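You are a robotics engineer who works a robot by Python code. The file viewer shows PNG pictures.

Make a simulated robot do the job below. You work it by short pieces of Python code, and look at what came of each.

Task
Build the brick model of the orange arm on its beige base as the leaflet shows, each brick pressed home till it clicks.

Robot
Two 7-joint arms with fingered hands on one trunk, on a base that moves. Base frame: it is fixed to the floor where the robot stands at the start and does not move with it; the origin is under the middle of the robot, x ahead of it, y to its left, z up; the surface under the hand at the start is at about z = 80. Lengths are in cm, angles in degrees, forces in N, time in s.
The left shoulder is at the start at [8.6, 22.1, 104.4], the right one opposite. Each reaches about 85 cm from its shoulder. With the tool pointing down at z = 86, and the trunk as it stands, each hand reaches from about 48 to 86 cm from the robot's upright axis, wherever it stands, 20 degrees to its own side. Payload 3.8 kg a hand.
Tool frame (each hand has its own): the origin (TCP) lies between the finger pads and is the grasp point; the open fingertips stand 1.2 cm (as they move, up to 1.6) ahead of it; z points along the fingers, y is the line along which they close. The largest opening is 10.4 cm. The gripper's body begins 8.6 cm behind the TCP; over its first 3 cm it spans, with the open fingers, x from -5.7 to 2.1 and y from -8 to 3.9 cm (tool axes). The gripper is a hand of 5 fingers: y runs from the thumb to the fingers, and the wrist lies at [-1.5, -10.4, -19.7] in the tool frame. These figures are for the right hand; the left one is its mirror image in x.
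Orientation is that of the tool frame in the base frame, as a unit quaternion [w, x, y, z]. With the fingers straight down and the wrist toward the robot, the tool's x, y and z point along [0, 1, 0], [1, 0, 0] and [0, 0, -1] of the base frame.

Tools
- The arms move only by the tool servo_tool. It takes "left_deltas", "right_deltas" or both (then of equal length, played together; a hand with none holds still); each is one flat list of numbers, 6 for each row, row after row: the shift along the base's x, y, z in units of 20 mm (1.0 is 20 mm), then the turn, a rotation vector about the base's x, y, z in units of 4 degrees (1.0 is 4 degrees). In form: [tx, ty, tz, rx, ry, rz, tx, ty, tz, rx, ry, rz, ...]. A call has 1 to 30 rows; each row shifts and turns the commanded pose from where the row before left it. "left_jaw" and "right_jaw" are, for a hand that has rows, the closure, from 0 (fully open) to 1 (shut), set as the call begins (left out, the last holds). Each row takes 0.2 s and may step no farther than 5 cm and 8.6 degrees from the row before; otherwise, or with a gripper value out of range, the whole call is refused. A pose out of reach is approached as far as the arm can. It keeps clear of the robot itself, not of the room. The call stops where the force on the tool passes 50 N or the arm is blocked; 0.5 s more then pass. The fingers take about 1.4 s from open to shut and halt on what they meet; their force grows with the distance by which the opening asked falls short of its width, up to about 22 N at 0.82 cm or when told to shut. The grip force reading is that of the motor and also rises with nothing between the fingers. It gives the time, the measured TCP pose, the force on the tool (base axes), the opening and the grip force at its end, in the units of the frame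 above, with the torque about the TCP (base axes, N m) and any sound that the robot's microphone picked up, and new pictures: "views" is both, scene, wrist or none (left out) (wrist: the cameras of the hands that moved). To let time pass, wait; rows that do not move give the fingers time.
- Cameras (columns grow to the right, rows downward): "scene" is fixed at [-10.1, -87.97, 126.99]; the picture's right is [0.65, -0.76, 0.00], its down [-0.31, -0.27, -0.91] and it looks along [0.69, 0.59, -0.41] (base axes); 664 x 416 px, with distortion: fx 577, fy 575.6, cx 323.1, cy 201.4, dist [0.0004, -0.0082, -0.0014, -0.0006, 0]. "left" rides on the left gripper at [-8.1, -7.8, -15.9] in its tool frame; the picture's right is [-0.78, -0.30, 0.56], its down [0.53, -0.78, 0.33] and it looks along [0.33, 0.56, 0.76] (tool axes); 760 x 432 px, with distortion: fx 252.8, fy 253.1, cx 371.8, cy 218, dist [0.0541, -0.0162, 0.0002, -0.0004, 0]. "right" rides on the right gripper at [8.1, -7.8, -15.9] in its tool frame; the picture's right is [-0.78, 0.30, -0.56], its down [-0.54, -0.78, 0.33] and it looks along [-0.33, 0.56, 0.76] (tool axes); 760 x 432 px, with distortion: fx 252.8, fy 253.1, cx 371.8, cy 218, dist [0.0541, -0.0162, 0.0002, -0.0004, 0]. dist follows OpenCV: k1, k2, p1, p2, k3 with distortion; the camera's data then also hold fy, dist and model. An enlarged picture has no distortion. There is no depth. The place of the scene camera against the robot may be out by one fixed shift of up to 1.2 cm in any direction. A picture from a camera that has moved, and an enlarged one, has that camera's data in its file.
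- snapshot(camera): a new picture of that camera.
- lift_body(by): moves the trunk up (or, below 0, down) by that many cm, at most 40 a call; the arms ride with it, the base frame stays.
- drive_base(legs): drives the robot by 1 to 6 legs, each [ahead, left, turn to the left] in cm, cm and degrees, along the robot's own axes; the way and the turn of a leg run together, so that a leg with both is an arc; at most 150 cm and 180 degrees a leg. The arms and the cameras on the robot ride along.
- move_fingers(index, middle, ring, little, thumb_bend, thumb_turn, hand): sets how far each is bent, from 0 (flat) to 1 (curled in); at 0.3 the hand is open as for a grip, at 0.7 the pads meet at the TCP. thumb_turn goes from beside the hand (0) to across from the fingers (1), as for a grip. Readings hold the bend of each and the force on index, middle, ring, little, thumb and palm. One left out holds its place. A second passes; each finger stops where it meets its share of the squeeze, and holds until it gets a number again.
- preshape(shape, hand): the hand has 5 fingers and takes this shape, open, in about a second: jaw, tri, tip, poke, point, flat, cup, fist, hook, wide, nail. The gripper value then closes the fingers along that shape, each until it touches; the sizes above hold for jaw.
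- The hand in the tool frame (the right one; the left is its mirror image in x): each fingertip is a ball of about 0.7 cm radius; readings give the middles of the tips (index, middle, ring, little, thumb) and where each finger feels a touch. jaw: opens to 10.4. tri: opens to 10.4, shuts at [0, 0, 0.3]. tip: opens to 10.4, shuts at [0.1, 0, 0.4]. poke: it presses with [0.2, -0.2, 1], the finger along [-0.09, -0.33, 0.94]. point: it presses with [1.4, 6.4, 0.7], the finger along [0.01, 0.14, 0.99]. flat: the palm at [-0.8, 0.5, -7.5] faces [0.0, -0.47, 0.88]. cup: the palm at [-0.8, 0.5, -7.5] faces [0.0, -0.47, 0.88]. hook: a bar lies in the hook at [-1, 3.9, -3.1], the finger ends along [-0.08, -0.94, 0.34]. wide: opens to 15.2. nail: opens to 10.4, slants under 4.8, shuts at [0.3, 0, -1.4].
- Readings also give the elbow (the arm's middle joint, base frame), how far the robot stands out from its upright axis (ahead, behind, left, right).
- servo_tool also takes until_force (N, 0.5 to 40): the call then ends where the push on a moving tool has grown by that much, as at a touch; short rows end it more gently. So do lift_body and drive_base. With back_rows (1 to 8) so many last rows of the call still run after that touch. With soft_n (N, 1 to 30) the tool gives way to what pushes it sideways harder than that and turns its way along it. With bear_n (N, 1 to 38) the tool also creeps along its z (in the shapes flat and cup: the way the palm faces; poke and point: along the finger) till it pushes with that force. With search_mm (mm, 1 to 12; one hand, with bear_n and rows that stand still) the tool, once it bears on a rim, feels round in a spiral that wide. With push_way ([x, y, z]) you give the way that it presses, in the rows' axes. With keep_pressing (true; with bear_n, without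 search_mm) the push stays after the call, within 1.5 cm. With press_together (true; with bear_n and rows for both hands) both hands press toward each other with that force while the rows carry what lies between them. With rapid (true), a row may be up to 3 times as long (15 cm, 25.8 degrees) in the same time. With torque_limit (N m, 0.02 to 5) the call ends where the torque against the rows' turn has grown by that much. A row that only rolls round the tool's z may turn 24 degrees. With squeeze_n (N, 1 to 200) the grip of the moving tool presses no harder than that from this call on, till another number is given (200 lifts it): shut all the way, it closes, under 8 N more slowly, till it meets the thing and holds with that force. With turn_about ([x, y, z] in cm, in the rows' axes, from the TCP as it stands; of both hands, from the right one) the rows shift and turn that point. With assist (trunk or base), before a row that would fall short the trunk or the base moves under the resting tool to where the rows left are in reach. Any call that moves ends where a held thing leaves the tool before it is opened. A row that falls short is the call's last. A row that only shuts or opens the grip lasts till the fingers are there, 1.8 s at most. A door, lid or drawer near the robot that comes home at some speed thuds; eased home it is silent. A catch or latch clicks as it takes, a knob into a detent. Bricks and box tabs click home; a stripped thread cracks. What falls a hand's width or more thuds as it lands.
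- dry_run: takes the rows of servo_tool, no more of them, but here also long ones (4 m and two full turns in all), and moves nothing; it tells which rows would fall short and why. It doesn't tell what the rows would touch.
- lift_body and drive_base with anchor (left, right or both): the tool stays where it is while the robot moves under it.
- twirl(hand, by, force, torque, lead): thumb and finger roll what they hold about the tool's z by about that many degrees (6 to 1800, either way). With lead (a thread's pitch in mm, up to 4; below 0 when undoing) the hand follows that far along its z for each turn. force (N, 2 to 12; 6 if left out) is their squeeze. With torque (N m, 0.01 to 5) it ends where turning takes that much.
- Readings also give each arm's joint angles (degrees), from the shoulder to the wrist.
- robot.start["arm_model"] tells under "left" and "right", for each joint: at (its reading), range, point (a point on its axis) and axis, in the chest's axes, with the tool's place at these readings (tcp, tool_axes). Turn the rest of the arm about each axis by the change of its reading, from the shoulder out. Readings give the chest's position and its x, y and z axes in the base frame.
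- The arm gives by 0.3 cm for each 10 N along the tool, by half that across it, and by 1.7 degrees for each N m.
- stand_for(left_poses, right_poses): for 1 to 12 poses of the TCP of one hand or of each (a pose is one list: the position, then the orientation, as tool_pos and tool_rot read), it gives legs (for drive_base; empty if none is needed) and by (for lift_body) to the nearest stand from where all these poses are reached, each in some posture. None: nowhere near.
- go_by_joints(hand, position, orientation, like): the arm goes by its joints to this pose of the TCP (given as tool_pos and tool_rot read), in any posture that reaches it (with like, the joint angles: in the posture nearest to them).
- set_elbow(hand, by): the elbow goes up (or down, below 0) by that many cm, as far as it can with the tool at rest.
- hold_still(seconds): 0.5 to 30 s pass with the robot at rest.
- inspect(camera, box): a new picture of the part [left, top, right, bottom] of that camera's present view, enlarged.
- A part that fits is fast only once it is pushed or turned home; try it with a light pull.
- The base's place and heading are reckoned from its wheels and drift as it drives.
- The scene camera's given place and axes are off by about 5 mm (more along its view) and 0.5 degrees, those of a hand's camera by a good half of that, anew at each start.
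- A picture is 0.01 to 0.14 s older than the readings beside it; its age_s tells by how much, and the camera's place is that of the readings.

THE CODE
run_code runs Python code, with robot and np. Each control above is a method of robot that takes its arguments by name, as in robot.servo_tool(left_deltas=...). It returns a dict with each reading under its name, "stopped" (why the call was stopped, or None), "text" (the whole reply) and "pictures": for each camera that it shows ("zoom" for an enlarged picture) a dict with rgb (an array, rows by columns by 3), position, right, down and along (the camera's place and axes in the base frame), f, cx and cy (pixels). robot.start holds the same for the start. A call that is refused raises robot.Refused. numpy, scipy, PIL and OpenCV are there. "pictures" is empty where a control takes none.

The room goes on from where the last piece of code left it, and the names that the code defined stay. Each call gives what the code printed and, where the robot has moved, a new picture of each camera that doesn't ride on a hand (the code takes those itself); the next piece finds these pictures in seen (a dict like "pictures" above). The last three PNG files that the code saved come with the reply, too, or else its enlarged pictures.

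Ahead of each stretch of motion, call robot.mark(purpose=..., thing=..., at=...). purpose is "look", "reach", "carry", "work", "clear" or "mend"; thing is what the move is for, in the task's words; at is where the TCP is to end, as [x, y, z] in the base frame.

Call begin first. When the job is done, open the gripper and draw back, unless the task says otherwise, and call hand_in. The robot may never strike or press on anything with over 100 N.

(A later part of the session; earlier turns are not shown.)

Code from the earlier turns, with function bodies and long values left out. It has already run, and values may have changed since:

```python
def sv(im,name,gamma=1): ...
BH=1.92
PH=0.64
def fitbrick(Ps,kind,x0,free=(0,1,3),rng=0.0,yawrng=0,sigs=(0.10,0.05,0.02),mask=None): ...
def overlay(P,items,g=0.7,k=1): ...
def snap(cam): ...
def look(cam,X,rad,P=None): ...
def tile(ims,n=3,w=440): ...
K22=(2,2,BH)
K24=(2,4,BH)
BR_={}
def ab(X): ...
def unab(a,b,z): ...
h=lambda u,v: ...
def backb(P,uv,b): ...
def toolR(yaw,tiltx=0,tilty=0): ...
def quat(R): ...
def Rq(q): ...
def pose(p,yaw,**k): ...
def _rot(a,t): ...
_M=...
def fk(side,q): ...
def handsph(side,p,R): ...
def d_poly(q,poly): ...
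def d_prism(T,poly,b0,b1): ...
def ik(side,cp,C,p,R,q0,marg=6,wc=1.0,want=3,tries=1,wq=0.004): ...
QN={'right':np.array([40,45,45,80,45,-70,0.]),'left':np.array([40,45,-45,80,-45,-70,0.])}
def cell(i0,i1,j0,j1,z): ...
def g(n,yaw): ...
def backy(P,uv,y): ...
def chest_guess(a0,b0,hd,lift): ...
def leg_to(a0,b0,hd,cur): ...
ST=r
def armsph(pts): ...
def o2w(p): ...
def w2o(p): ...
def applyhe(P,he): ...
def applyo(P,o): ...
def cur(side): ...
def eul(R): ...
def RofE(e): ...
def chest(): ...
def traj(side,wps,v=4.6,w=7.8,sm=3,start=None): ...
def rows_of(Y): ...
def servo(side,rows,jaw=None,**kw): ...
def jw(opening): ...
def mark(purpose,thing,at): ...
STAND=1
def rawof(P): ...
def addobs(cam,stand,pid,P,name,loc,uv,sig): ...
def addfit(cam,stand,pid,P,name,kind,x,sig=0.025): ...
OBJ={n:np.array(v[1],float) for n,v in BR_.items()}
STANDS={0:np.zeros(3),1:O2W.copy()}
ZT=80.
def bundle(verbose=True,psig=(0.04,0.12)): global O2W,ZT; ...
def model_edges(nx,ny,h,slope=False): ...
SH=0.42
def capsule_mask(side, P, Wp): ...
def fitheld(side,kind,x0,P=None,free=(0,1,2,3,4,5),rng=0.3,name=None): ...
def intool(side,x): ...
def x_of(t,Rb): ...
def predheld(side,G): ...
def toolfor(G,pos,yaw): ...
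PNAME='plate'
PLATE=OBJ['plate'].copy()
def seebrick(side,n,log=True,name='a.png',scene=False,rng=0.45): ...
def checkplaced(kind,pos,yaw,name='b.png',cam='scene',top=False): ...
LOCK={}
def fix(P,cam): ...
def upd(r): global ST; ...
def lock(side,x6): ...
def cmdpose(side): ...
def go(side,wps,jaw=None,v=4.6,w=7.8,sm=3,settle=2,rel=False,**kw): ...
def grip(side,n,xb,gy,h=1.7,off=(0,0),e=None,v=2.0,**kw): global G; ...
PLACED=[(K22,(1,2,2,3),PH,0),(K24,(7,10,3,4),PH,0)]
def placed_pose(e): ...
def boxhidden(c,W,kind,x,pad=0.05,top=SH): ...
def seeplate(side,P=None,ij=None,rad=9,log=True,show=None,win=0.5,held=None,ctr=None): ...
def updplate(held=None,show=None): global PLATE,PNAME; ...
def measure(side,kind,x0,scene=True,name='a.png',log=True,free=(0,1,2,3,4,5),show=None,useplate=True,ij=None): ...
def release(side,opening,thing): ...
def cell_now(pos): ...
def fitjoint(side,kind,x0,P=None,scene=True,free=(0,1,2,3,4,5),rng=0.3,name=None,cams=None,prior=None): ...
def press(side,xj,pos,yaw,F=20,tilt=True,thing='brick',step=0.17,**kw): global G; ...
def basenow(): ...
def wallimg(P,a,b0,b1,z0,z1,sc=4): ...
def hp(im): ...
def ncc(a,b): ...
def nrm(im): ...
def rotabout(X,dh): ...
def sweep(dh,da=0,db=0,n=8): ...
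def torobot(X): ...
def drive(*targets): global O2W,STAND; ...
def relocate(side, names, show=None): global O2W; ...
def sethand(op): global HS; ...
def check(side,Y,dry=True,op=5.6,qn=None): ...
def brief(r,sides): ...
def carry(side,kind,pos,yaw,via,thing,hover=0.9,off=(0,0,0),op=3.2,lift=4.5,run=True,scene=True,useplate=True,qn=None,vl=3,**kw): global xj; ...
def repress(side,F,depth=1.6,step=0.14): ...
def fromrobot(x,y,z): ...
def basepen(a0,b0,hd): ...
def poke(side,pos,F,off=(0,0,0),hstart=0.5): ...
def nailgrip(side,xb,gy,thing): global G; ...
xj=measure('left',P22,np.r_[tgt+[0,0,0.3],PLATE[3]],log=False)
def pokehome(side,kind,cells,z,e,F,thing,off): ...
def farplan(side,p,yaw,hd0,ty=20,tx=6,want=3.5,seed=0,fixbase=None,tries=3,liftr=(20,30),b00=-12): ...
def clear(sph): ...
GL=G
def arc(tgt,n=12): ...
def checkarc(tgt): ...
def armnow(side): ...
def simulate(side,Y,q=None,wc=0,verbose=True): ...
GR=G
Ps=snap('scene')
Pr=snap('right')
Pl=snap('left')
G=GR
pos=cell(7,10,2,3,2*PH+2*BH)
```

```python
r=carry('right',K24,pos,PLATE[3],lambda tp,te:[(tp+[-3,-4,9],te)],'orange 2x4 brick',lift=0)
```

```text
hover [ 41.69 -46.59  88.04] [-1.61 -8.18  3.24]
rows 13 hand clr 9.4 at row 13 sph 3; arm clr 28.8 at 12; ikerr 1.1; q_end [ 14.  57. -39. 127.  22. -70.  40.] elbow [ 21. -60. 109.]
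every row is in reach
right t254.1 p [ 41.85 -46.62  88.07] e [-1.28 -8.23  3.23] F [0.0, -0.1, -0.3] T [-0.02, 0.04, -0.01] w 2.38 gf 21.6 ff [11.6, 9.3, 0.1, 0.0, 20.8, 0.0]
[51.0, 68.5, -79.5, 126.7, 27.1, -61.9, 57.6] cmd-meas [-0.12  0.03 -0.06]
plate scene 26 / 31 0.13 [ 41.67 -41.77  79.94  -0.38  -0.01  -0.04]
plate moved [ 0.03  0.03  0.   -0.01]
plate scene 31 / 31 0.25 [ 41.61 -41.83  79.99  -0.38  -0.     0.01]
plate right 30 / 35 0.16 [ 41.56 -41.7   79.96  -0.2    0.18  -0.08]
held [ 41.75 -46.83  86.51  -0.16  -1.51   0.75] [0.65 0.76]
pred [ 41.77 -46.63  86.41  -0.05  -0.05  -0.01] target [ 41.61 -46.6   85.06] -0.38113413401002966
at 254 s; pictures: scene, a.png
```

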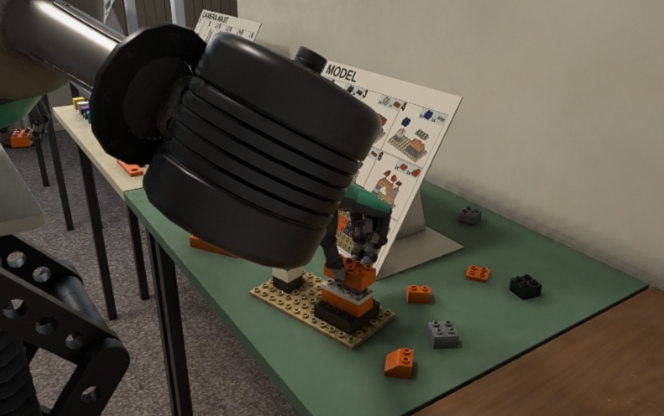

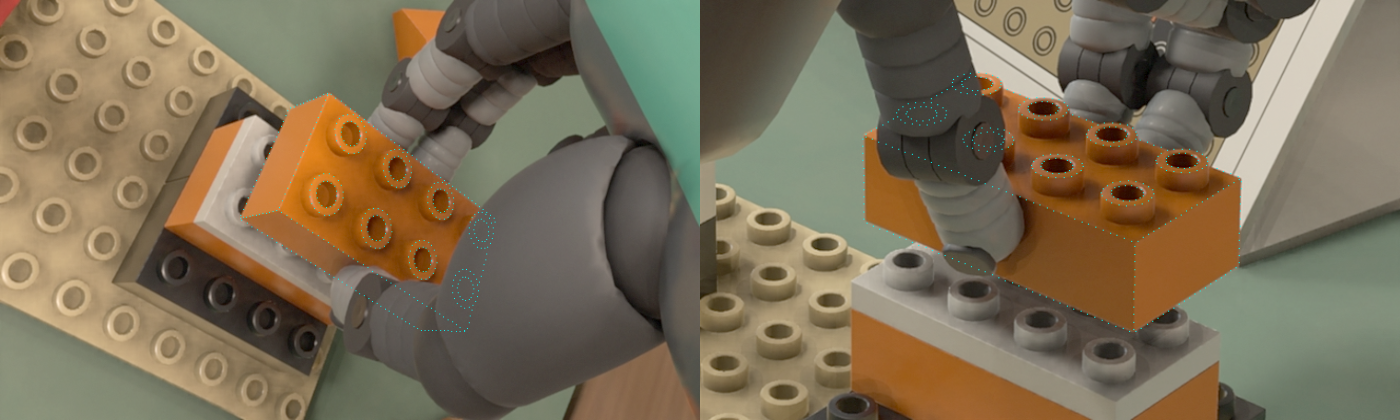

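```python
pos=cell(7,10,2,3,2*PH+2*BH)
r=press('right',xj,pos,PLATE[3],F=33,thing='orange 2x4 brick')
print(r['text'][:600])
```

```text
corr [-0.13  0.22 -1.45] [-0.14  1.53 -0.72] cmd-meas [-0.12  0.03 -0.06]
right t257.8 p [ 41.76 -46.27  86.22] e [-1.72 -6.76  1.76] F [-1.6, -3.4, 26.1] T [-0.02, 0.08, -0.05] w 2.6 gf 21.8 ff [12.4, 10.8, 0.0, 0.0, 25.0, 0.0]
  >> ['heard: click']
pred [ 41.7  -46.44  84.66  -0.67  -0.08  -0.75] target [ 41.64 -46.57  85.06] CLICK
time: 257.8
left_tool_pos: [32.81, 27.48, 93.02]
left_tool_rot: [-0.06, 0.889, 0.446, 0.088]
left_ft_force: [0.0, -0.1, 0.1]
left_torque: [0.02, -0.03, -0.01]
left_gripper_width: 2.34
left_grip_force: 21.9
left_shape: tri
left_bend: [0.61, 0.62, 1.0, 1.0, 0.58, 1.0]
left_finger forces: [10.5, 11.8, 0.0, 0.1, 22.5, 0.0]
left_fingertips: [[-0.85, 1.84, 0.43], [0.97, 1.79, 0.45], [2.5, -0.49, -6.58], [3.69, -0.65, -7.01], [-0.11, -2.22, 0.27]]
left_touch: [[-0.86, 1.44, 0.42], [0.91, 1.44, 0.34], -, -, [-0.09, -1.74, 0.29]]
left_joint angles: [67.3, 146.0, -111.7, 131.3, -54.0, 19.9, 99.0]
left_e
at 258 s; pictures: scene
```

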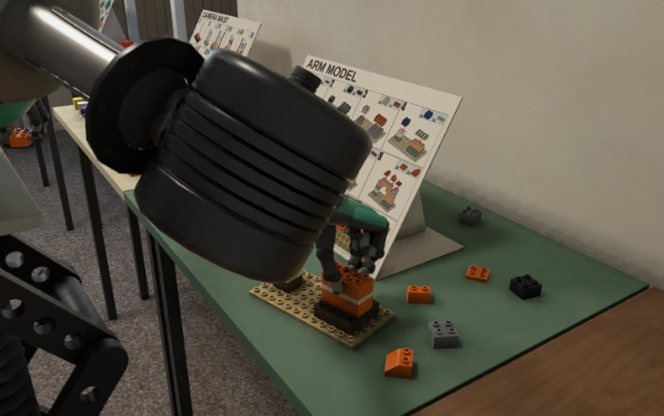

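```python
Z=look('scene',pos+[0,0,0.5],4.5); sv(Z['rgb'],'a.png')
Z2=look('right',pos+[0,0,0.5],4.5); sv(Z2['rgb'],'b.png')
```

```text
at 258 s; pictures: a.png, b.png
```

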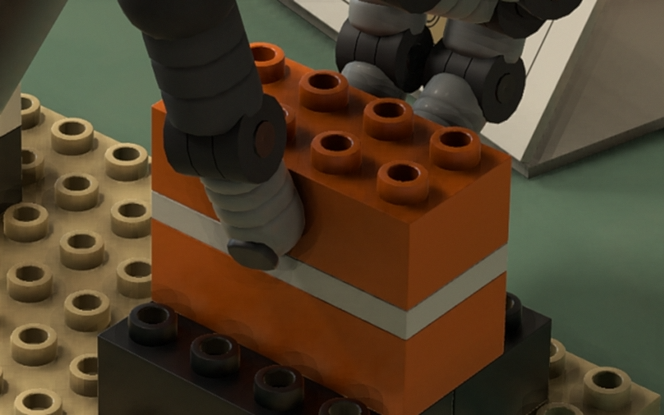

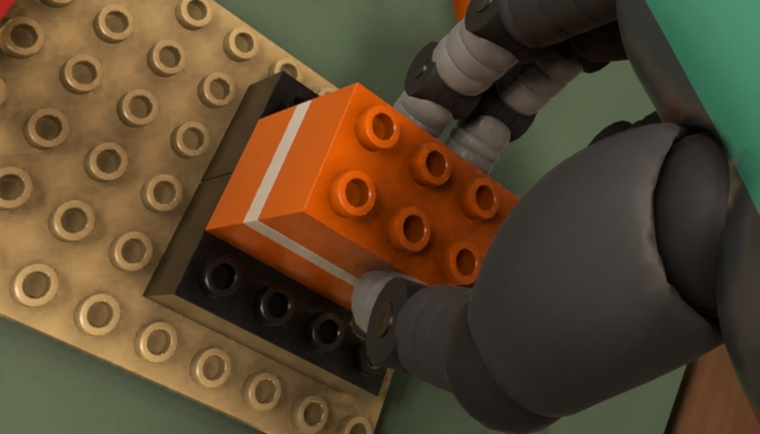

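```python
PLACED.append((K24,(7,10,2,3),2*PH+2*BH,0))
print(BR_['greyA'])
xb=BR_['greyA'][1]; p,R=cur('right'); e0=eul(R)
wps=[(p+[0,0,4.0],e0,3),(np.r_[xb[:2]+[-1,3],ZT+9.5],[xb[3]-8,0,0]),(np.r_[xb[:2],ZT+4.2],[xb[3],0,0],3)]
check('right',traj('right',wps),op=5)
```

```text
[(2, 2, 1.92), array([ 46.01, -58.94,  79.94,  44.9 ])]
rows 11 hand clr 8.0 at row 0 sph 5; arm clr 28.5 at 10; ikerr 0.0; q_end [ 18.  49. -18.  83.  82. -66. -59.] elbow [ 23. -57. 107.]
every row is in reach
at 258 s; pictures: scene
```

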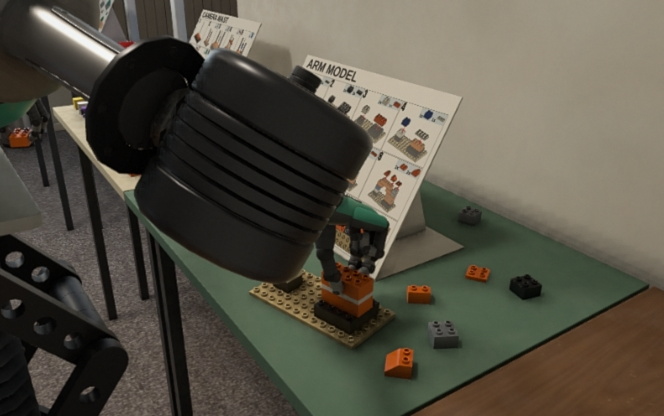

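```python
r=release('right',5.0,'orange 2x4 brick')
mark('reach','grey 2x2 brick',np.r_[xb[:2],ZT+1.7])
p,R=cur('right'); e0=eul(R)
wps[0]=(p+[0,0,4.0],e0,3)
r=go('right',wps,settle=2); print(r['right_joint angles'])
LOCK.clear()
xb=seebrick('right','greyA')
updplate(); checkplaced(K24,cell(7,10,2,3,2*PH+2*BH),PLATE[3])
```

```text
cmd-meas [-0.13 -0.12 -1.33]
right t258.7 p [ 41.73 -46.48  86.36] e [-1.57 -6.52  2.02] F [1.3, 0.2, 2.3] T [-0.03, -0.06, 0.0] w 2.51 gf 21.7 ff [11.4, 9.8, 0.0, 0.0, 20.1, 0.0]
right t260.3 p [ 41.7  -46.5   86.24] e [-1.67 -6.52  2.33] F [-0.1, 0.3, 0.4] T [0.0, -0.01, 0.03] w 5.03 gf 0.1 ff [0.0, 0.0, 0.0, 0.0, 0.1, 0.0]
right t263.2 p [ 45.83 -58.98  84.07] e [44.91 -0.09  0.21] F [-0.2, -0.1, 0.6] T [-0.01, 0.02, 0.0] w 5.03 gf 0.1 ff [0.1, 0.1, 0.1, 0.0, 0.1, 0.0]
[54.1, 67.8, -77.2, 84.2, 113.4, -42.1, -62.6]
greyA right [ 46.   -58.85  79.94  44.93] [-0.01  0.1   0.    0.03] 0.71
plate scene 30 / 30 0.19 [ 41.53 -41.79  79.97  -0.48  -0.02   0.  ]
plate moved [-0.15 -0.02  0.   -0.1 ]
plate scene 28 / 30 0.15 [ 41.55 -41.77  79.95  -0.47  -0.01  -0.01]
placed dz 0.02 score 0.84
at 263 s; pictures: scene, a.png, b.png
```

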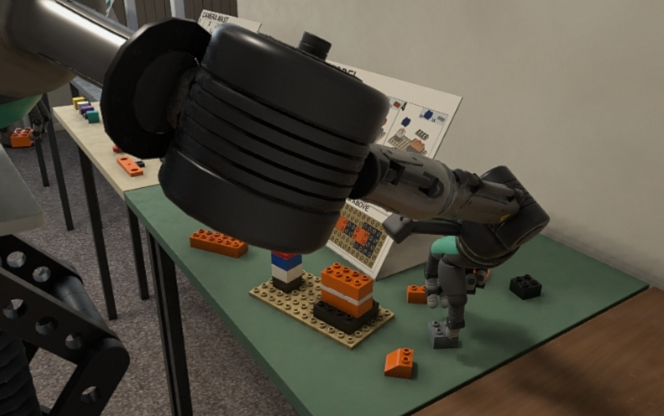

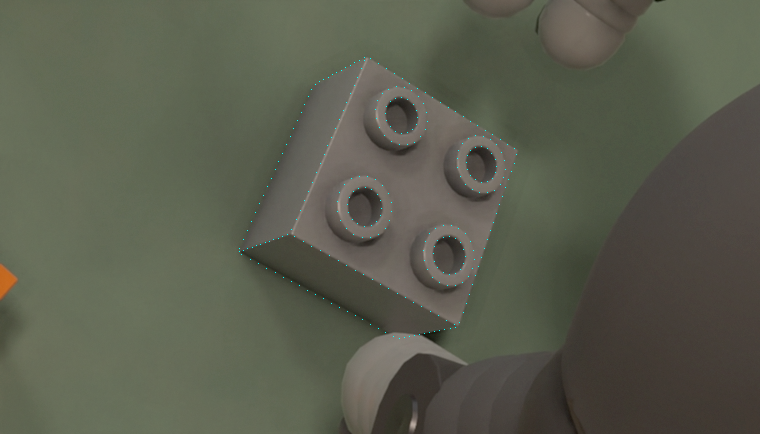

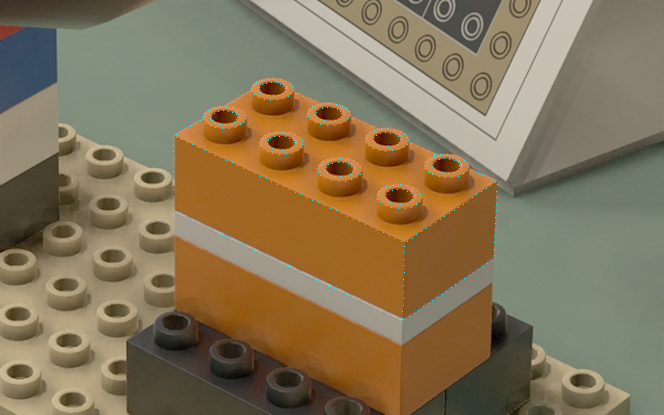

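```python
r=grip('right','greyA',xb,xb[3],h=1.7)
xh,s=fitjoint('right',K22,np.r_[xb,0,0],scene=False,name='a.png'); print(xh,s)
G=intool('right',xh)
pos=cell(9,10,2,3,2*PH+3*BH)
for yw in (90,0):
    carry('right',K22,pos,PLATE[3]+yw,lambda tp,te:[(tp+[0.5,-5,2.6],[te[0]+(45-te[0])*0.25,0,0])],'grey 2x2 brick',lift=5,run=False)
```

```text
right t264.7 p [ 45.9  -58.77  81.64] e [44.8  -0.09  0.21] F [-0.9, 0.9, 0.8] T [-0.01, -0.02, 0.02] w 5.03 gf 0.1 ff [0.0, 0.0, 0.0, 0.0, 0.1, 0.0]
right t266.4 p [ 45.91 -58.77  81.63] e [44.8  -0.09  0.21] F [0.1, -0.1, -0.1] T [0.01, 0.0, -0.01] w 2.59 gf 21.7 ff [10.2, 9.3, 0.1, 0.0, 19.4, 0.0]
[[0.89, 1.88, 0.41], [-0.9, 1.9, 0.34], [-2.52, -0.65, -6.08], [-3.6, -0.79, -6.67], [0.06, -2.25, 0.17]] [[0.9, 1.51, 0.4], [-0.91, 1.53, 0.3], None, None, [-0.01, -1.77, 0.26]]
G [-0.11  0.01  1.69]
[ 45.92 -59.1   79.88  45.    -1.35  -0.2 ] [0.7]
hover [ 41.26 -47.98  90.06] [89.32  1.01 -0.59]
rows 11 hand clr 11.4 at row 0 sph 3; arm clr 23.2 at 10; ikerr 0.0; q_end [ 23.  43. -21.  96.  85. -94. -78.] elbow [ 26. -55. 106.]
every row is in reach
NOT RUN
hover [ 41.68 -47.98  90.06] [-0.68  1.01 -0.59]
rows 11 hand clr 10.8 at row 11 sph 5; arm clr 28.4 at 0; ikerr 0.0; q_end [ -3.  57. -17. 128.  33. -61.  31.] elbow [ 17. -60. 109.]
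every row is in reach
NOT RUN
at 266 s; pictures: scene, a.png
```

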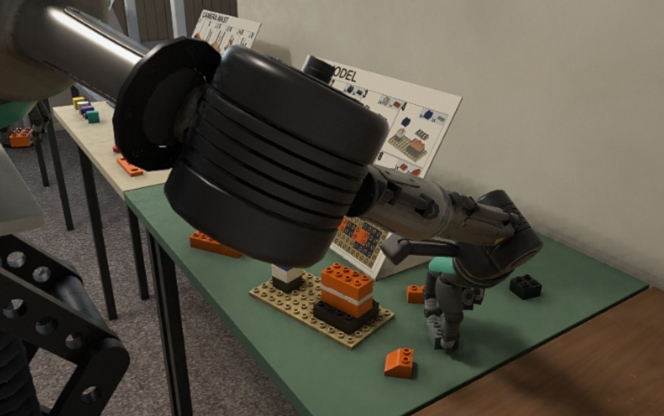

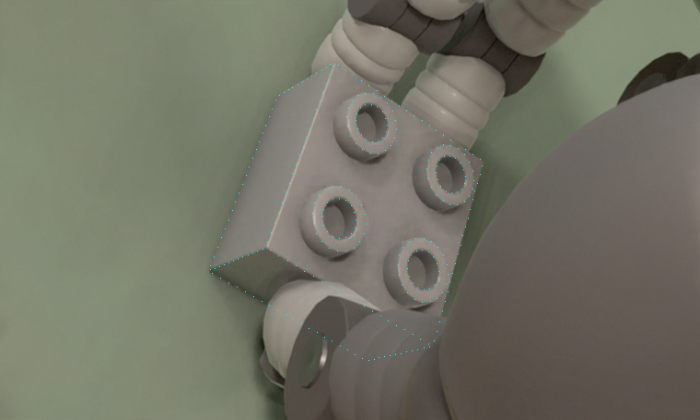

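```python
r=carry('right',K22,pos,PLATE[3]+90,lambda tp,te:[(tp+[2,-6,2.0],[te[0]+(45-te[0])*0.4,0,0])],'grey 2x2 brick',lift=4)
```

```text
hover [ 41.26 -47.98  90.06] [89.32  1.01 -0.59]
rows 11 hand clr 11.4 at row 0 sph 3; arm clr 23.2 at 10; ikerr 0.0; q_end [ 22.  43. -21.  96.  85. -94. -79.] elbow [ 26. -55. 106.]
every row is in reach
right t269.4 p [ 41.3  -48.1   89.94] e [89.51  1.03 -0.68] F [0.3, -0.7, -0.6] T [-0.02, -0.02, 0.04] w 2.55 gf 22.0 ff [10.8, 10.0, 0.0, 0.0, 20.9, 0.0]
[59.9, 63.9, -75.9, 95.7, 113.1, -68.3, -82.8] cmd-meas [-0.01  0.16  0.12]
plate scene 28 / 30 0.15 [ 41.55 -41.77  79.95  -0.47  -0.01  -0.  ]
plate moved [0.02 0.02 0.   0.01]
plate right 24 / 28 0.1 [ 41.47 -41.69  79.89  -0.46  -0.09   0.13]
held [ 41.49 -48.26  88.32  89.96  -0.07   0.71] [0.78 0.79]
pred [ 41.51 -48.3   88.18  89.71   0.09   0.02] target [ 41.47 -48.19  86.98] -0.46891641177515486
at 269 s; pictures: scene, a.png
```

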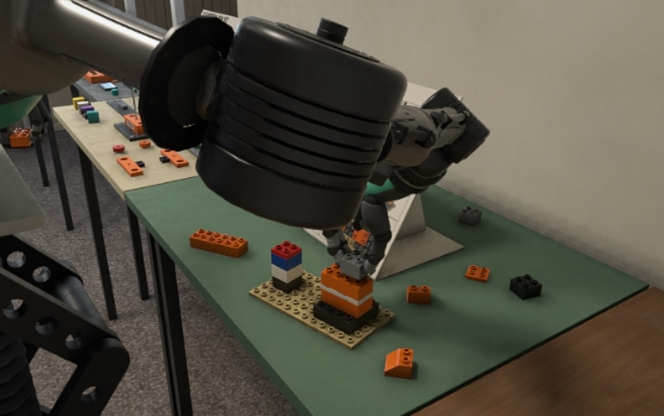

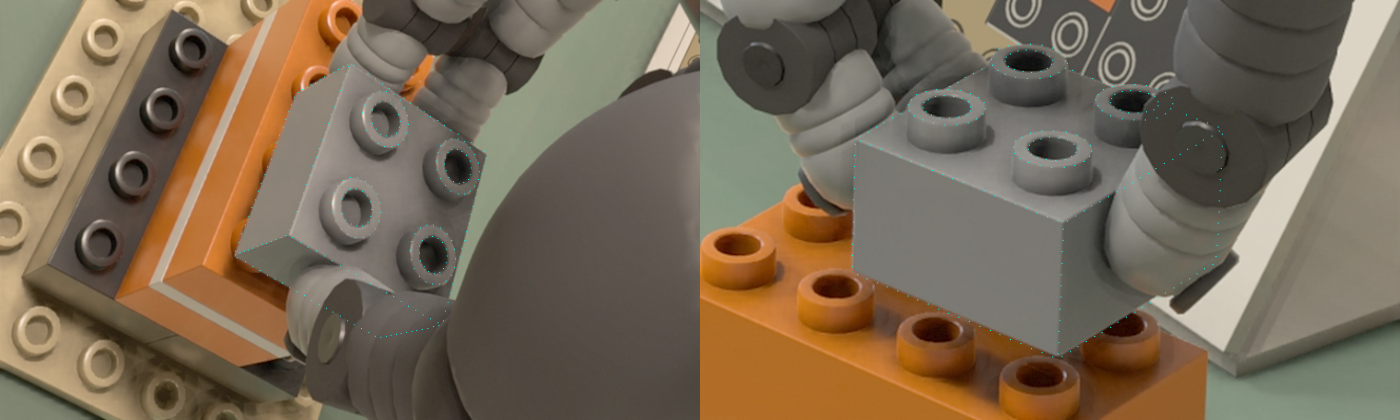

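```python
pos=cell(9,10,2,3,2*PH+3*BH)
r=press('right',xj,pos,PLATE[3]+90,F=25,thing='grey 2x2 brick')
Z=look('scene',pos+[0,0,0.5],4); sv(Z['rgb'],'a.png')
Z2=look('right',pos+[0,0,0.5],4); sv(Z2['rgb'],'b.png')
```

```text
corr [-0.01  0.09 -1.34] [-0.42 -0.71 -0.08] cmd-meas [-0.01  0.16  0.12]
right t272.8 p [ 41.33 -47.95  88.84] e [88.94 -0.11 -0.69] F [1.3, -0.8, 2.8] T [-0.01, 0.04, -0.01] w 2.69 gf 21.8 ff [10.6, 9.4, 0.0, 0.1, 20.4, 0.0]
  >> ["stopped in row 14 (right hand): the force on the tool changed by as much as was asked; the commanded pose now lies on the row's line, as far along as the tool g"]
pred [ 41.55 -48.11  87.23  89.38  -0.08  -0.43] target [ 41.5  -48.17  86.98] no click
at 273 s; pictures: scene, a.png, b.png
```

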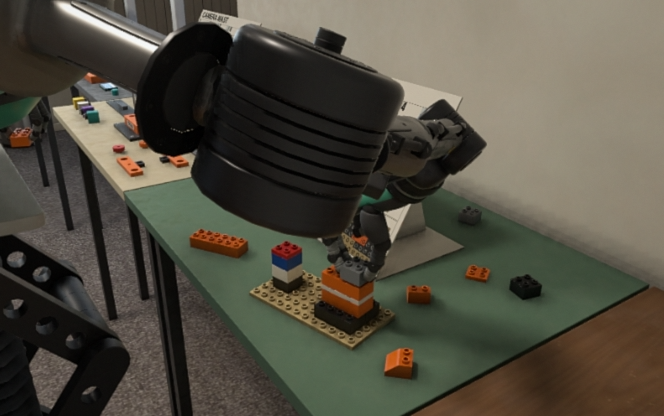

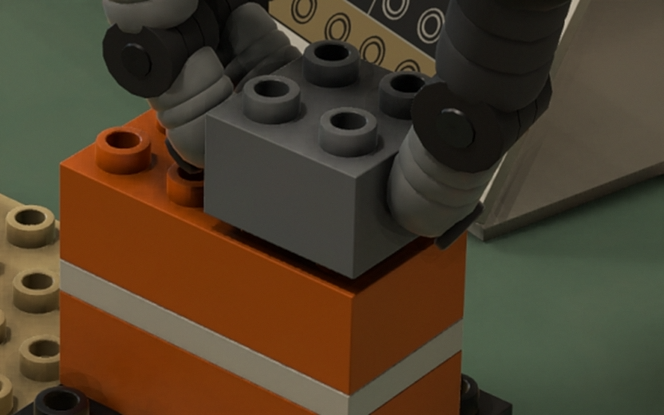

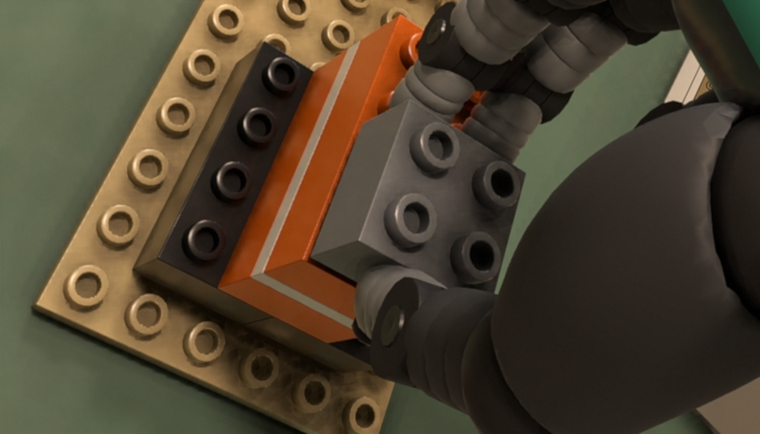

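```python
print(r['stopped']); print(r['right_fingertips'],r['right_touch'])
p,R=cur('right'); T=np.array(r['right_fingertips'])@R.T+p; print(T, 'stud top z',pos[2]+SH, cell(8,8,2,2,0),cell(8,8,3,3,0))
Z=look('scene',pos+[-0.8,2.0,0.5],1.6); sv(Z['rgb'],'a.png')
x,s=fitjoint('right',K22,predheld('right',G),name='b.png'); print(x,s)
```

```text
stopped in row 14 (right hand): the force on the tool changed by as much as was asked; the commanded pose now lies on the row's line, as far along as the tool got
[[0.83, 1.83, 0.29], [-0.93, 1.81, 0.37], [-2.45, -0.42, -6.56], [-3.64, -0.56, -7.04], [-0.19, -2.21, 0.14]] [[0.75, 1.42, 0.38], [-1.05, 1.38, 0.28], None, None, [-0.05, -1.78, 0.2]]
[[ 40.54 -46.1   88.57]
 [ 42.3  -46.15  88.49]
 [ 43.76 -48.49  95.4 ]
 [ 44.95 -48.66  95.88]
 [ 41.48 -50.16  88.67]] stud top z 87.40137274091761 [ 40.71 -45.76  79.94] [ 42.31 -45.77  79.94]
[ 41.58 -48.13  87.26  90.15   0.19   0.16] [0.75 0.58]
at 273 s; pictures: a.png, b.png
```

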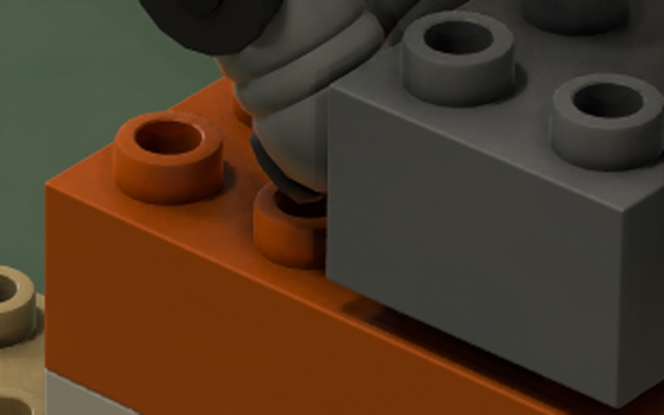

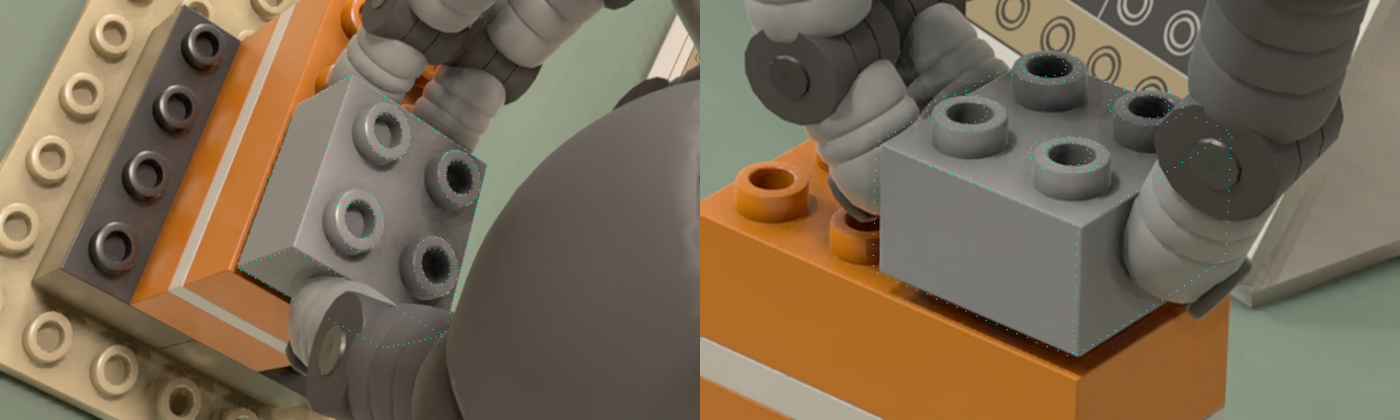

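```python
r=repress('right',28)
Z=look('scene',pos+[0,0,0.5],4); sv(Z['rgb'],'a.png')
```

```text
right t275.4 p [ 41.33 -47.92  88.49] e [88.83 -0.1  -1.38] F [-0.5, -2.3, 25.2] T [0.11, 0.09, -0.01] w 2.71 gf 21.7 ff [23.0, 9.3, 0.0, 0.1, 24.0, 0.0]
pred [ 41.55 -48.06  86.87  89.26   0.61  -0.44] no click
at 275 s; pictures: scene, a.png
```

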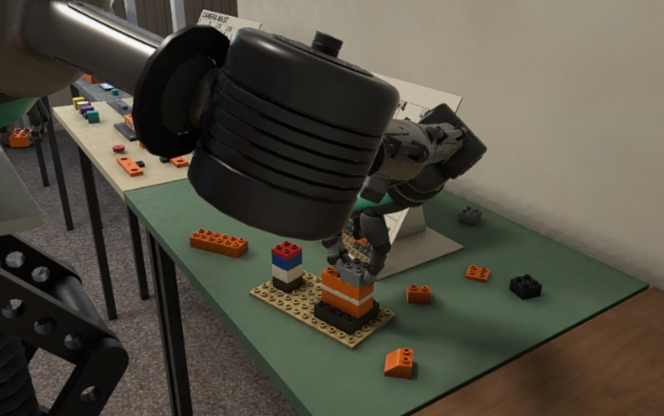

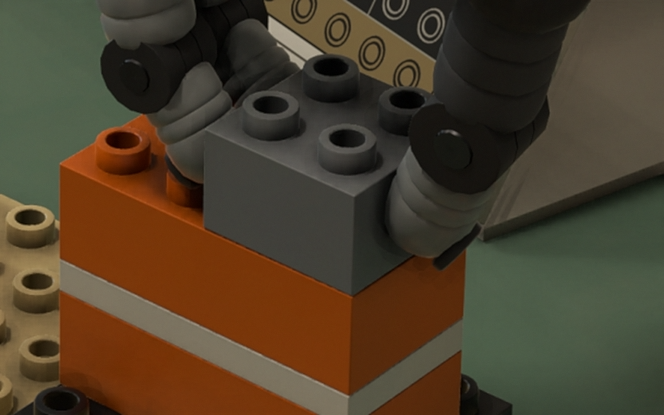

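```python
print(r['stopped']); print([l for l in r['text'].split('\n') if 'heard' in l or 'touch' in l or 'stopp' in l])
Z=look('scene',pos+[-1.0,-1.0,0.0],2.2); sv(Z['rgb'],'a.png')
Z2=look('right',pos+[-1.4,-0.6,0.0],2.2); sv(Z2['rgb'],'b.png')
```

```text
None
['left_touch: [[-0.91, 1.36, 0.43], [0.84, 1.38, 0.41], -, -, [0.03, -1.79, 0.22]]', 'right_touch: [[0.8, 1.53, 0.67], [-0.99, 1.3, 0.27], -, -, [0.0, -1.78, 0.18]]']
at 275 s; pictures: a.png, b.png
```

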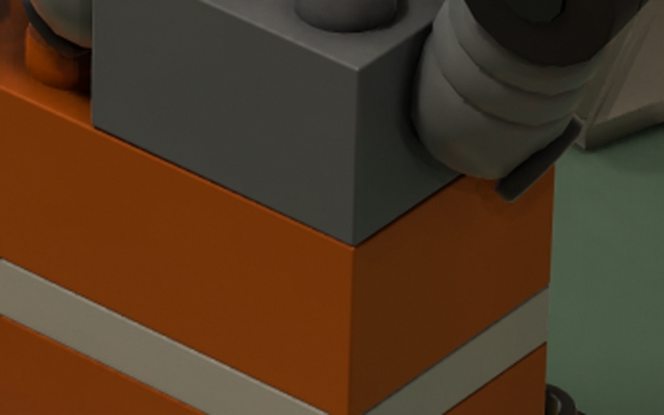

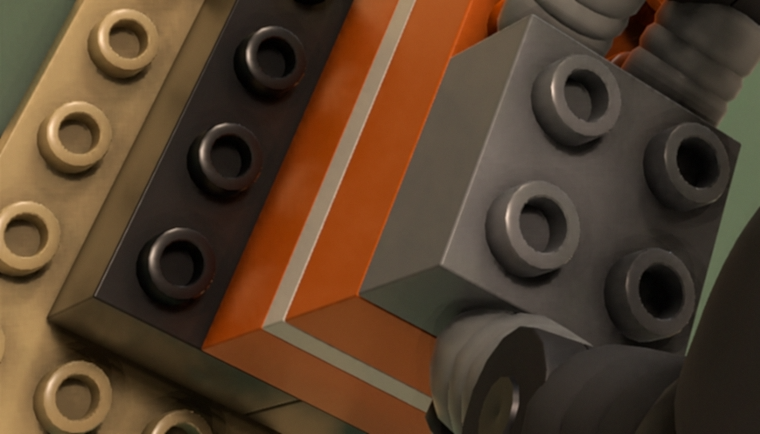

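```python
r=servo('right',np.tile([0,0,-0.05,0,0,0],(3,1)),until_force=8)
print([l for l in r['text'].split('\n') if 'heard' in l])
Z=look('scene',pos+[-1.0,-1.0,0.0],2.2); sv(Z['rgb'],'a.png')
```

```text
right t276.4 p [ 41.33 -47.91  88.45] e [88.83 -0.1  -1.49] F [0.0, -1.2, 31.0] T [0.26, 0.13, 0.01] w 2.73 gf 22.0 ff [28.0, 9.6, 0.1, 0.0, 24.2, 0.1]
  >> ['heard: click']
['heard: click']
at 276 s; pictures: scene, a.png
```

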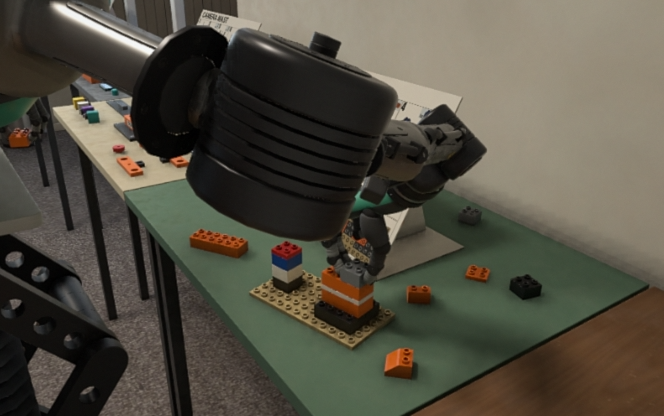

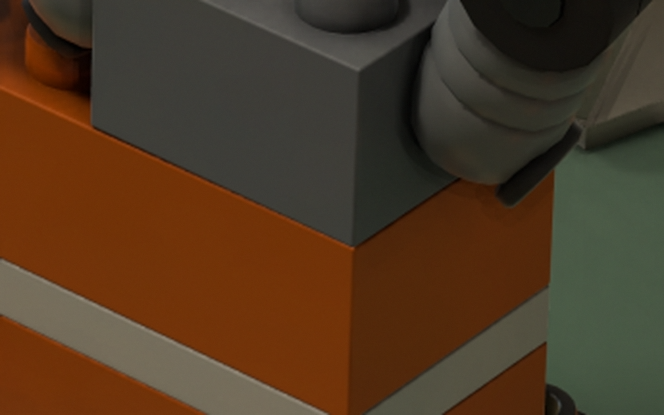

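```python
PLACED.append((K22,(9,10,2,3),2*PH+3*BH,0))
p,R=cur('right'); e0=eul(R)
TRAVR=(np.array([19.9,-68.3,114.9]),[10,0,4])
wpsR=[(p+[0,0,4.0],e0,3),(p+[-4,-9,14],[60,0,2]),TRAVR]
Y=traj('right',wpsR); check('right',Y,op=5); o=simulate('right',Y)
posL=cell(1,3,2,3,2*PH+3*BH); Gs=G; G=GL
print('held L',predheld('left',G))
tp,te=toolfor(G,posL+[0,0,SH+0.9],PLATE[3]); print(tp,te,cur('left')[0],eul(cur('left')[1]))
YL=traj('left',[(tp+[-3,14,5],te),(tp+[0,0,2.2],te,3.8),(tp,te,1.5)]); check('left',YL,op=3.2); o=simulate('left',YL)
G=Gs
```

```text
rows 14 hand clr 10.8 at row 0 sph 11; arm clr 23.7 at 0; ikerr 0.0; q_end [ 68. 138. -63. 123. 131. -61. -40.] elbow [ -2. -58. 135.]
every row is in reach
z 89.4 clr 23.8 err 0.0 [ 58.  64. -75.  95. 113. -67. -84.] [ 29. -61. 118.]
z 94.0 clr 27.6 err 0.0 [ 61.  71. -72. 101. 115. -67. -78.] [ 27. -62. 120.]
z 99.1 clr 34.5 err 0.0 [ 63.  82. -70. 108. 117. -65. -67.] [ 22. -64. 124.]
z 103.7 clr 42.0 err 0.0 [ 65.  96. -68. 114. 119. -63. -57.] [ 16. -65. 127.]
z 107.5 clr 49.8 err 0.0 [ 68. 111. -68. 121. 123. -61. -50.] [  9. -64. 130.]
z 111.2 clr 57.2 err 0.0 [ 70. 125. -67. 124. 126. -61. -44.] [  2. -62. 132.]
z 114.3 clr 62.8 err 0.0 [ 72. 135. -65. 124. 128. -63. -39.] [ -2. -59. 134.]
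z 114.9 clr 63.9 err 0.0 [ 72. 137. -65. 123. 128. -64. -38.] [ -2. -59. 134.]
held L [ 32.85  27.58  91.28 -34.13   0.71  -0.32]
[ 41.53 -35.98  89.96] [-2.82 11.36  1.45] [32.89 27.75 92.94] [-36.46  12.12   1.61]
rows 19 hand clr 11.9 at row 19 sph 5; arm clr 27.8 at 15; ikerr 10.1; q_end [  58.   -3.  -88.   90.   22. -108.   91.] elbow [ 37.   5. 110.]
left hand would fall short: row 3, 4, 5, 6, 7, 8, 9, 10, 11, 12, 13, 14, 15, 16, 17 (row 3: joint 4 at its end (1 is at the shoulder); short by 1.9 cm and 1.0 degrees; another posture of the arm reaches the last pose; with assist the robot looks for a place from which the rows are in reach)
z 93.0 clr 57.2 err 0.0 [  64.  145. -111.  134.  -55.   15.  102.] [ -8.  26. 136.]
z 93.3 clr 54.3 err 1.9 [  43.  136. -101.  143.  -49.   -6.  110.] [ -0.  30. 140.]
z 93.6 clr 47.8 err 7.5 [ 31. 121. -86. 143. -12. -18.  89.] [  7.  35. 137.]
z 94.0 clr 37.1 err 9.7 [ 53.  80. -88. 143.  25. -72.  68.] [ 18.  37. 121.]
z 94.4 clr 37.2 err 4.9 [  64.   50.  -97.  143.   24. -104.   88.] [ 31.  29. 115.]
z 94.7 clr 33.1 err 0.0 [  66.   36.  -95.  139.   28. -113.   98.] [ 35.  24. 114.]
z 94.4 clr 28.8 err 0.0 [  70.   18.  -95.  123.   36. -114.  104.] [ 39.  15. 115.]
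z 93.2 clr 27.9 err 0.0 [  70.    6.  -95.  106.   36. -111.  102.] [ 40.   9. 114.]
z 91.3 clr 28.0 err 0.0 [  69.   -2.  -95.   92.   35. -106.   99.] [ 40.   5. 114.]
z 90.0 clr 28.0 err 0.0 [  68.   -3.  -97.   90.   34. -104.   99.] [ 40.   4. 114.]
z 90.0 clr 28.0 err 0.0 [  68.   -3.  -97.   90.   34. -104.   99.] [ 40.   4. 114.]
at 276 s; pictures: scene
```

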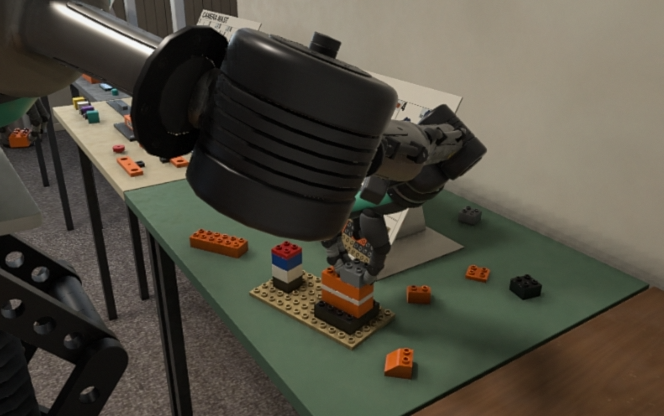

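```python
G=GL
tp,te=toolfor(G,posL+[0,0,SH+0.9],PLATE[3])
for name,W in dict(a=[([48,17,89],[-28,0,2]),([53,0,88],[-18,-4,2]),([49,-20,91],[-8,6,2])],b=[([46,17,88],[-36,0,2]),([51,0,87],[-25,-4,2]),([47,-20,91],[-10,6,2])],c=[([47,17,90],[-45,2,2]),([51,0,90],[-40,-2,2]),([47,-19,92],[-20,6,2])]).items():
    wpsL=W+[(tp+[0,0.5,2.2],te,3.8),(tp,te,1.5)]
    YL=traj('left',wpsL); print(name); check('left',YL,op=3.2); o=simulate('left',YL,verbose=False); print(max(a[3][3] for a in o),np.round(o[-1][3]),np.round(o[-1][4]))
print(_M['left']['rg'])
```

```text
a
rows 21 hand clr 9.9 at row 12 sph 5; arm clr 28.7 at 13; ikerr 0.0; q_end [  40.   -6.  -73.   90.   -3. -111.   74.] elbow [ 32.   3. 104.]
every row is in reach
131.83564365129783 [-65. 146.  54. 132.  53. -59. 114.] [ 37.  23. 134.]
b
rows 21 hand clr 11.2 at row 10 sph 6; arm clr 29.2 at 17; ikerr 0.0; q_end [  44.   -5.  -76.   90.    2. -111.   77.] elbow [ 33.   3. 105.]
every row is in reach
131.90426838479036 [-65. 146.  54. 132.  54. -59. 114.] [ 37.  23. 134.]
c
rows 21 hand clr 11.9 at row 21 sph 5; arm clr 31.1 at 9; ikerr 21.3; q_end [-64. 145.  53. 133.  53. -59. 114.] elbow [ 37.  24. 134.]
every row is in reach
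131.17390722813374 [ 110.  -22. -130.   90.   81.  -70.  121.] [ 39.  -4. 132.]
[[ -66.  170.]
 [ -23.  147.]
 [-147.  147.]
 [   2.  144.]
 [-164.  164.]
 [-115.  115.]
 [-172.  172.]]
at 276 s; pictures: scene
```

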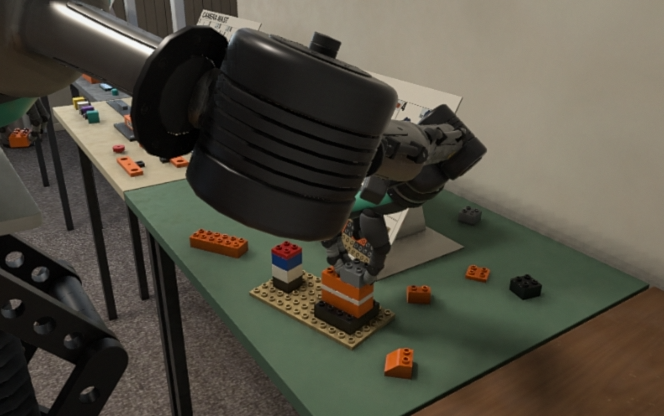

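```python
W=[([48,17,89.5],[-28,0,2]),([53,0,88.5],[-18,-4,2]),([49,-20,91],[-8,6,2])]
wpsL=W+[(tp+[0,0.5,2.2],te,3.8),(tp,te,1.5)]
YL=traj('left',wpsL+[(tp-[0,0,2.5],te,1)]); rr=rows_of(YL); print(len(rr))
d=robot.dry_run(left_deltas=rr.ravel().tolist()); print(d['text'][:800]); print([k for k in d.keys()])
o=simulate('left',YL)
```

```text
23
every row is in reach
left fingertips at the last pose, as now bent (base frame): [[43.4, -37.2, 86.9], [43.4, -35.5, 87.2], [41.3, -35.2, 94.5], [41.3, -34.1, 95.1], [39.4, -36.2, 87.3]]
['stopped', 'text', 'every row is in reach', 'left fingertips at the last pose, as now bent (base frame)', 'pictures']
z 92.7 clr 56.1 err 0.0 [  64.  142. -110.  131.  -54.   17.  103.] [ -7.  28. 135.]
z 91.3 clr 48.5 err 0.0 [ 40. 126. -90. 130. -49.   3. 120.] [  3.  33. 137.]
z 89.8 clr 40.0 err 0.0 [  1. 119. -52. 125. -33.  -6. 127.] [ 14.  35. 138.]
z 89.0 clr 35.2 err 0.0 [-30. 126. -19. 126. -14. -17. 130.] [ 23.  33. 138.]
z 88.8 clr 30.3 err 0.0 [-46. 140.   1. 126.   3. -28. 136.] [ 31.  28. 138.]
z 89.6 clr 29.3 err 0.0 [-57. 146.  23. 127.  30. -45. 122.] [ 35.  24. 136.]
z 90.7 clr 30.3 err 3.9 [-65. 146.  42. 127.  44. -59. 112.] [ 37.  24. 133.]
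z 91.4 clr 32.4 err 10.2 [-65. 146.  49. 129.  50. -62. 111.] [ 37.  23. 134.]
z 91.9 clr 34.3 err 16.3 [-65. 146.  55. 131.  54. -62. 112.] [ 37.  23. 134.]
z 90.8 clr 34.7 err 20.2 [-65. 146.  55. 132.  54. -60. 114.] [ 37.  23. 134.]
z 88.5 clr 34.1 err 21.4 [-65. 146.  52. 132.  52. -58. 115.] [ 37.  23. 134.]
z 87.5 clr 33.8 err 21.9 [-65. 146.  51. 132.  51. -57. 115.] [ 37.  23. 134.]
z 87.5 clr 33.8 err 21.9 [-65. 146.  51. 132.  51. -57. 115.] [ 37.  23. 134.]
at 276 s; pictures: scene
```

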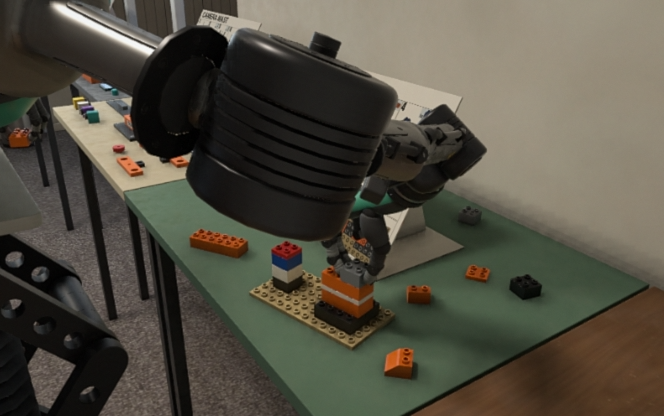

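```python
cp,C=chest(); q0=np.array(ST['left_joint angles'],float); print(q0,QN['left'])
def jpath(side,q0,q1,n=12):
    out=[]
    for s in np.linspace(0,1,n):
        t,Rt,pts,_=fk(side,q0+(q1-q0)*s); p=C@t+cp; R=C@Rt; sethand(3.2)
        out.append(np.r_[p,eul(R),clear(handsph(side,p,R)).min(),clear(armsph(pts@C.T+cp)).min(),ab((pts@C.T+cp)[3])])
    return np.array(out)
np.set_printoptions(suppress=True,linewidth=200)
for P1,e1 in [([50,-5,92],[-25,0,2]),(tp+[0,10,7],te+[-5,0,0]),(tp+[0,0,6],te)]:
  for qn in (np.array([40,30,-60,110,0,-80,70.]),np.array([60,20,-85,110,20,-80,90.]),np.array([75,20,-105,110,30,-80,100.])):
    q1,e,cl,pts=ik('left',cp,C,np.array(P1,float),RofE(e1),qn,marg=4,wc=0,wq=0.01); J=jpath('left',q0,q1)
    d=np.array(P1)-J[0,:3]; u=d/np.linalg.norm(d); dev=np.linalg.norm(np.cross(J[:,:3]-J[0,:3],u),axis=1).max()
    print(np.round(P1),np.round(q1),'err %.1f dev %.1f minz %.1f maxz %.1f maxtilt %.0f clr %.1f'%(e,dev,J[:,2].min(),J[:,2].max(),np.abs(J[:,4:6]).max(),J[:,6].min()))
print(np.round(J,1))
```

```text
[  67.3  146.  -111.7  131.3  -54.    19.9   99. ] [ 60.  20. -40.  80.  30. -80.  40.]
[50 -5 92] [ 35.  75. -58. 133.  36. -58.  54.] err 0.0 dev 12.9 minz 92.0 maxz 96.7 maxtilt 20 clr 12.2
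[50 -5 92] [ 61.  77. -86. 133.  36. -55.  60.] err 0.0 dev 11.6 minz 92.0 maxz 95.7 maxtilt 19 clr 12.3
[50 -5 92] [  82.   77. -107.  133.   36.  -52.   64.] err 0.0 dev 10.0 minz 92.0 maxz 94.8 maxtilt 20 clr 12.4
[ 42. -26.  97.] [  73.   17.  -91.  119.   38. -111.   96.] err 0.0 dev 23.2 minz 92.9 maxz 97.0 maxtilt 26 clr 5.5
[ 42. -26.  97.] [  73.   17.  -92.  119.   38. -111.   96.] err 0.0 dev 23.2 minz 92.9 maxz 97.0 maxtilt 26 clr 5.5
[ 42. -26.  97.] [  82.   17.  -98.  119.   45. -106.  102.] err 0.0 dev 22.7 minz 92.9 maxz 97.0 maxtilt 25 clr 5.7
[ 42. -36.  96.] [  72.   -3.  -90.   94.   36. -111.   97.] err 0.0 dev 29.1 minz 91.4 maxz 96.0 maxtilt 26 clr -1.1
[ 42. -36.  96.] [  72.   -3.  -90.   94.   37. -111.   97.] err 0.0 dev 29.1 minz 91.4 maxz 96.0 maxtilt 26 clr -1.1
[ 42. -36.  96.] [  79.   -3.  -96.   94.   45. -107.  102.] err 0.0 dev 28.7 minz 91.7 maxz 96.0 maxtilt 25 clr -1.0
[[ 32.9  27.7  92.9 -36.5  12.1   1.5  40.6  57.6  -8.4  26.1 134.3]
 [ 41.5  24.8  92.5 -34.   12.8  -7.4  33.5  51.3  -4.1  31.  132. ]
 [ 49.2  20.8  92.3 -30.3  11.7 -15.   25.8  44.8   1.2  34.7 129.4]
 [ 55.9  15.7  92.3 -25.2   8.8 -20.7  18.9  38.4   7.3  36.9 126.8]
 [ 61.1   9.7  92.2 -19.    4.7 -24.   12.6  33.   13.7  37.5 124.3]
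 [ 64.6   2.9  92.  -12.6   0.4 -24.6   5.4  27.4  20.3  36.4 122.1]
 [ 66.1  -4.6  91.8  -7.   -3.  -22.8   0.3  23.1  26.5  33.8 120.2]
 [ 65.4 -12.3  91.7  -2.9  -4.6 -19.   -1.   21.3  31.9  29.7 118.9]
 [ 62.4 -19.9  91.8  -0.6  -3.9 -14.   -0.3  21.2  36.4  24.4 118.1]
 [ 57.1 -26.7  92.5   0.   -0.9  -8.5   2.7  23.   39.6  18.2 117.8]
 [ 50.  -32.3  93.8  -0.8   4.3  -3.2   7.7  26.7  41.3  11.5 118. ]
 [ 41.5 -36.   96.   -2.8  11.4   1.4  14.8  28.9  41.4   4.5 118.7]]
at 276 s; pictures: none, as the robot has not moved
```

```python
for P1,e1 in [([49,-12,92.5],[-18,2,2]),([48,-16,93],[-14,4,2]),([50,-8,92],[-22,0,2])]:
  for qn in (np.array([45,30,-70,110,10,-80,70.]),np.array([75,40,-100,110,30,-70,80.])):
    q1,e,cl,pts=ik('left',cp,C,np.array(P1,float),RofE(e1),qn,marg=4,wc=0,wq=0.01); J=jpath('left',q0,q1)
    d=np.array(P1)-J[0,:3]; u=d/np.linalg.norm(d); dev=np.linalg.norm(np.cross(J[:,:3]-J[0,:3],u),axis=1).max()
    Y2=traj('left',[(tp+[0,0.5,2.2],te,3.8),(tp,te,1.5),(tp-[0,0,2],te,1)],start=(np.array(P1,float),RofE(e1))); o=simulate('left',Y2,q=q1,verbose=False)
    print(np.round(P1),np.round(q1),'err %.1f dev %.1f minz %.1f maxtilt %.0f clr %.1f'%(e,dev,J[:,2].min(),np.abs(J[:,4:6]).max(),J[:,6].min()),'end',np.round(o[-1][3]),round(max(a[2] for a in o),1),np.round(o[-1][4]))
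```

```text
[ 49. -12.  92.] [ 42.  57. -65. 132.  26. -79.  65.] err 0.0 dev 15.4 minz 92.5 maxtilt 22 clr 10.0 end [  48.   -4.  -81.   88.    8. -108.   83.] 0.0 [ 34.   4. 106.]
[ 49. -12.  92.] [  77.   59. -100.  132.   32.  -71.   80.] err 0.0 dev 13.2 minz 92.5 maxtilt 22 clr 10.4 end [  68.   -4.  -99.   88.   34. -101.  101.] 0.0 [ 40.   4. 114.]
[ 48 -16  93] [ 43.  45. -66. 129.  21. -91.  68.] err 0.0 dev 17.3 minz 92.8 maxtilt 24 clr 8.4 end [  47.   -4.  -81.   88.    7. -108.   83.] 0.0 [ 34.   4. 106.]
[ 48 -16  93] [ 76.  48. -99. 129.  33. -82.  87.] err 0.0 dev 15.4 minz 92.9 maxtilt 23 clr 8.9 end [  69.   -4. -100.   88.   35. -101.  101.] 0.0 [ 40.   4. 114.]
[50 -8 92] [ 42.  68. -65. 132.  32. -65.  60.] err 0.0 dev 13.7 minz 92.0 maxtilt 19 clr 11.0 end [  49.   -4.  -82.   88.   10. -108.   84.] 0.0 [ 35.   4. 106.]
[50 -8 92] [  77.   70. -101.  132.   34.  -59.   71.] err 0.0 dev 11.4 minz 92.0 maxtilt 21 clr 11.3 end [  68.   -4.  -99.   88.   34. -102.  101.] 0.0 [ 39.   4. 113.]
at 276 s; pictures: none, as the robot has not moved
```

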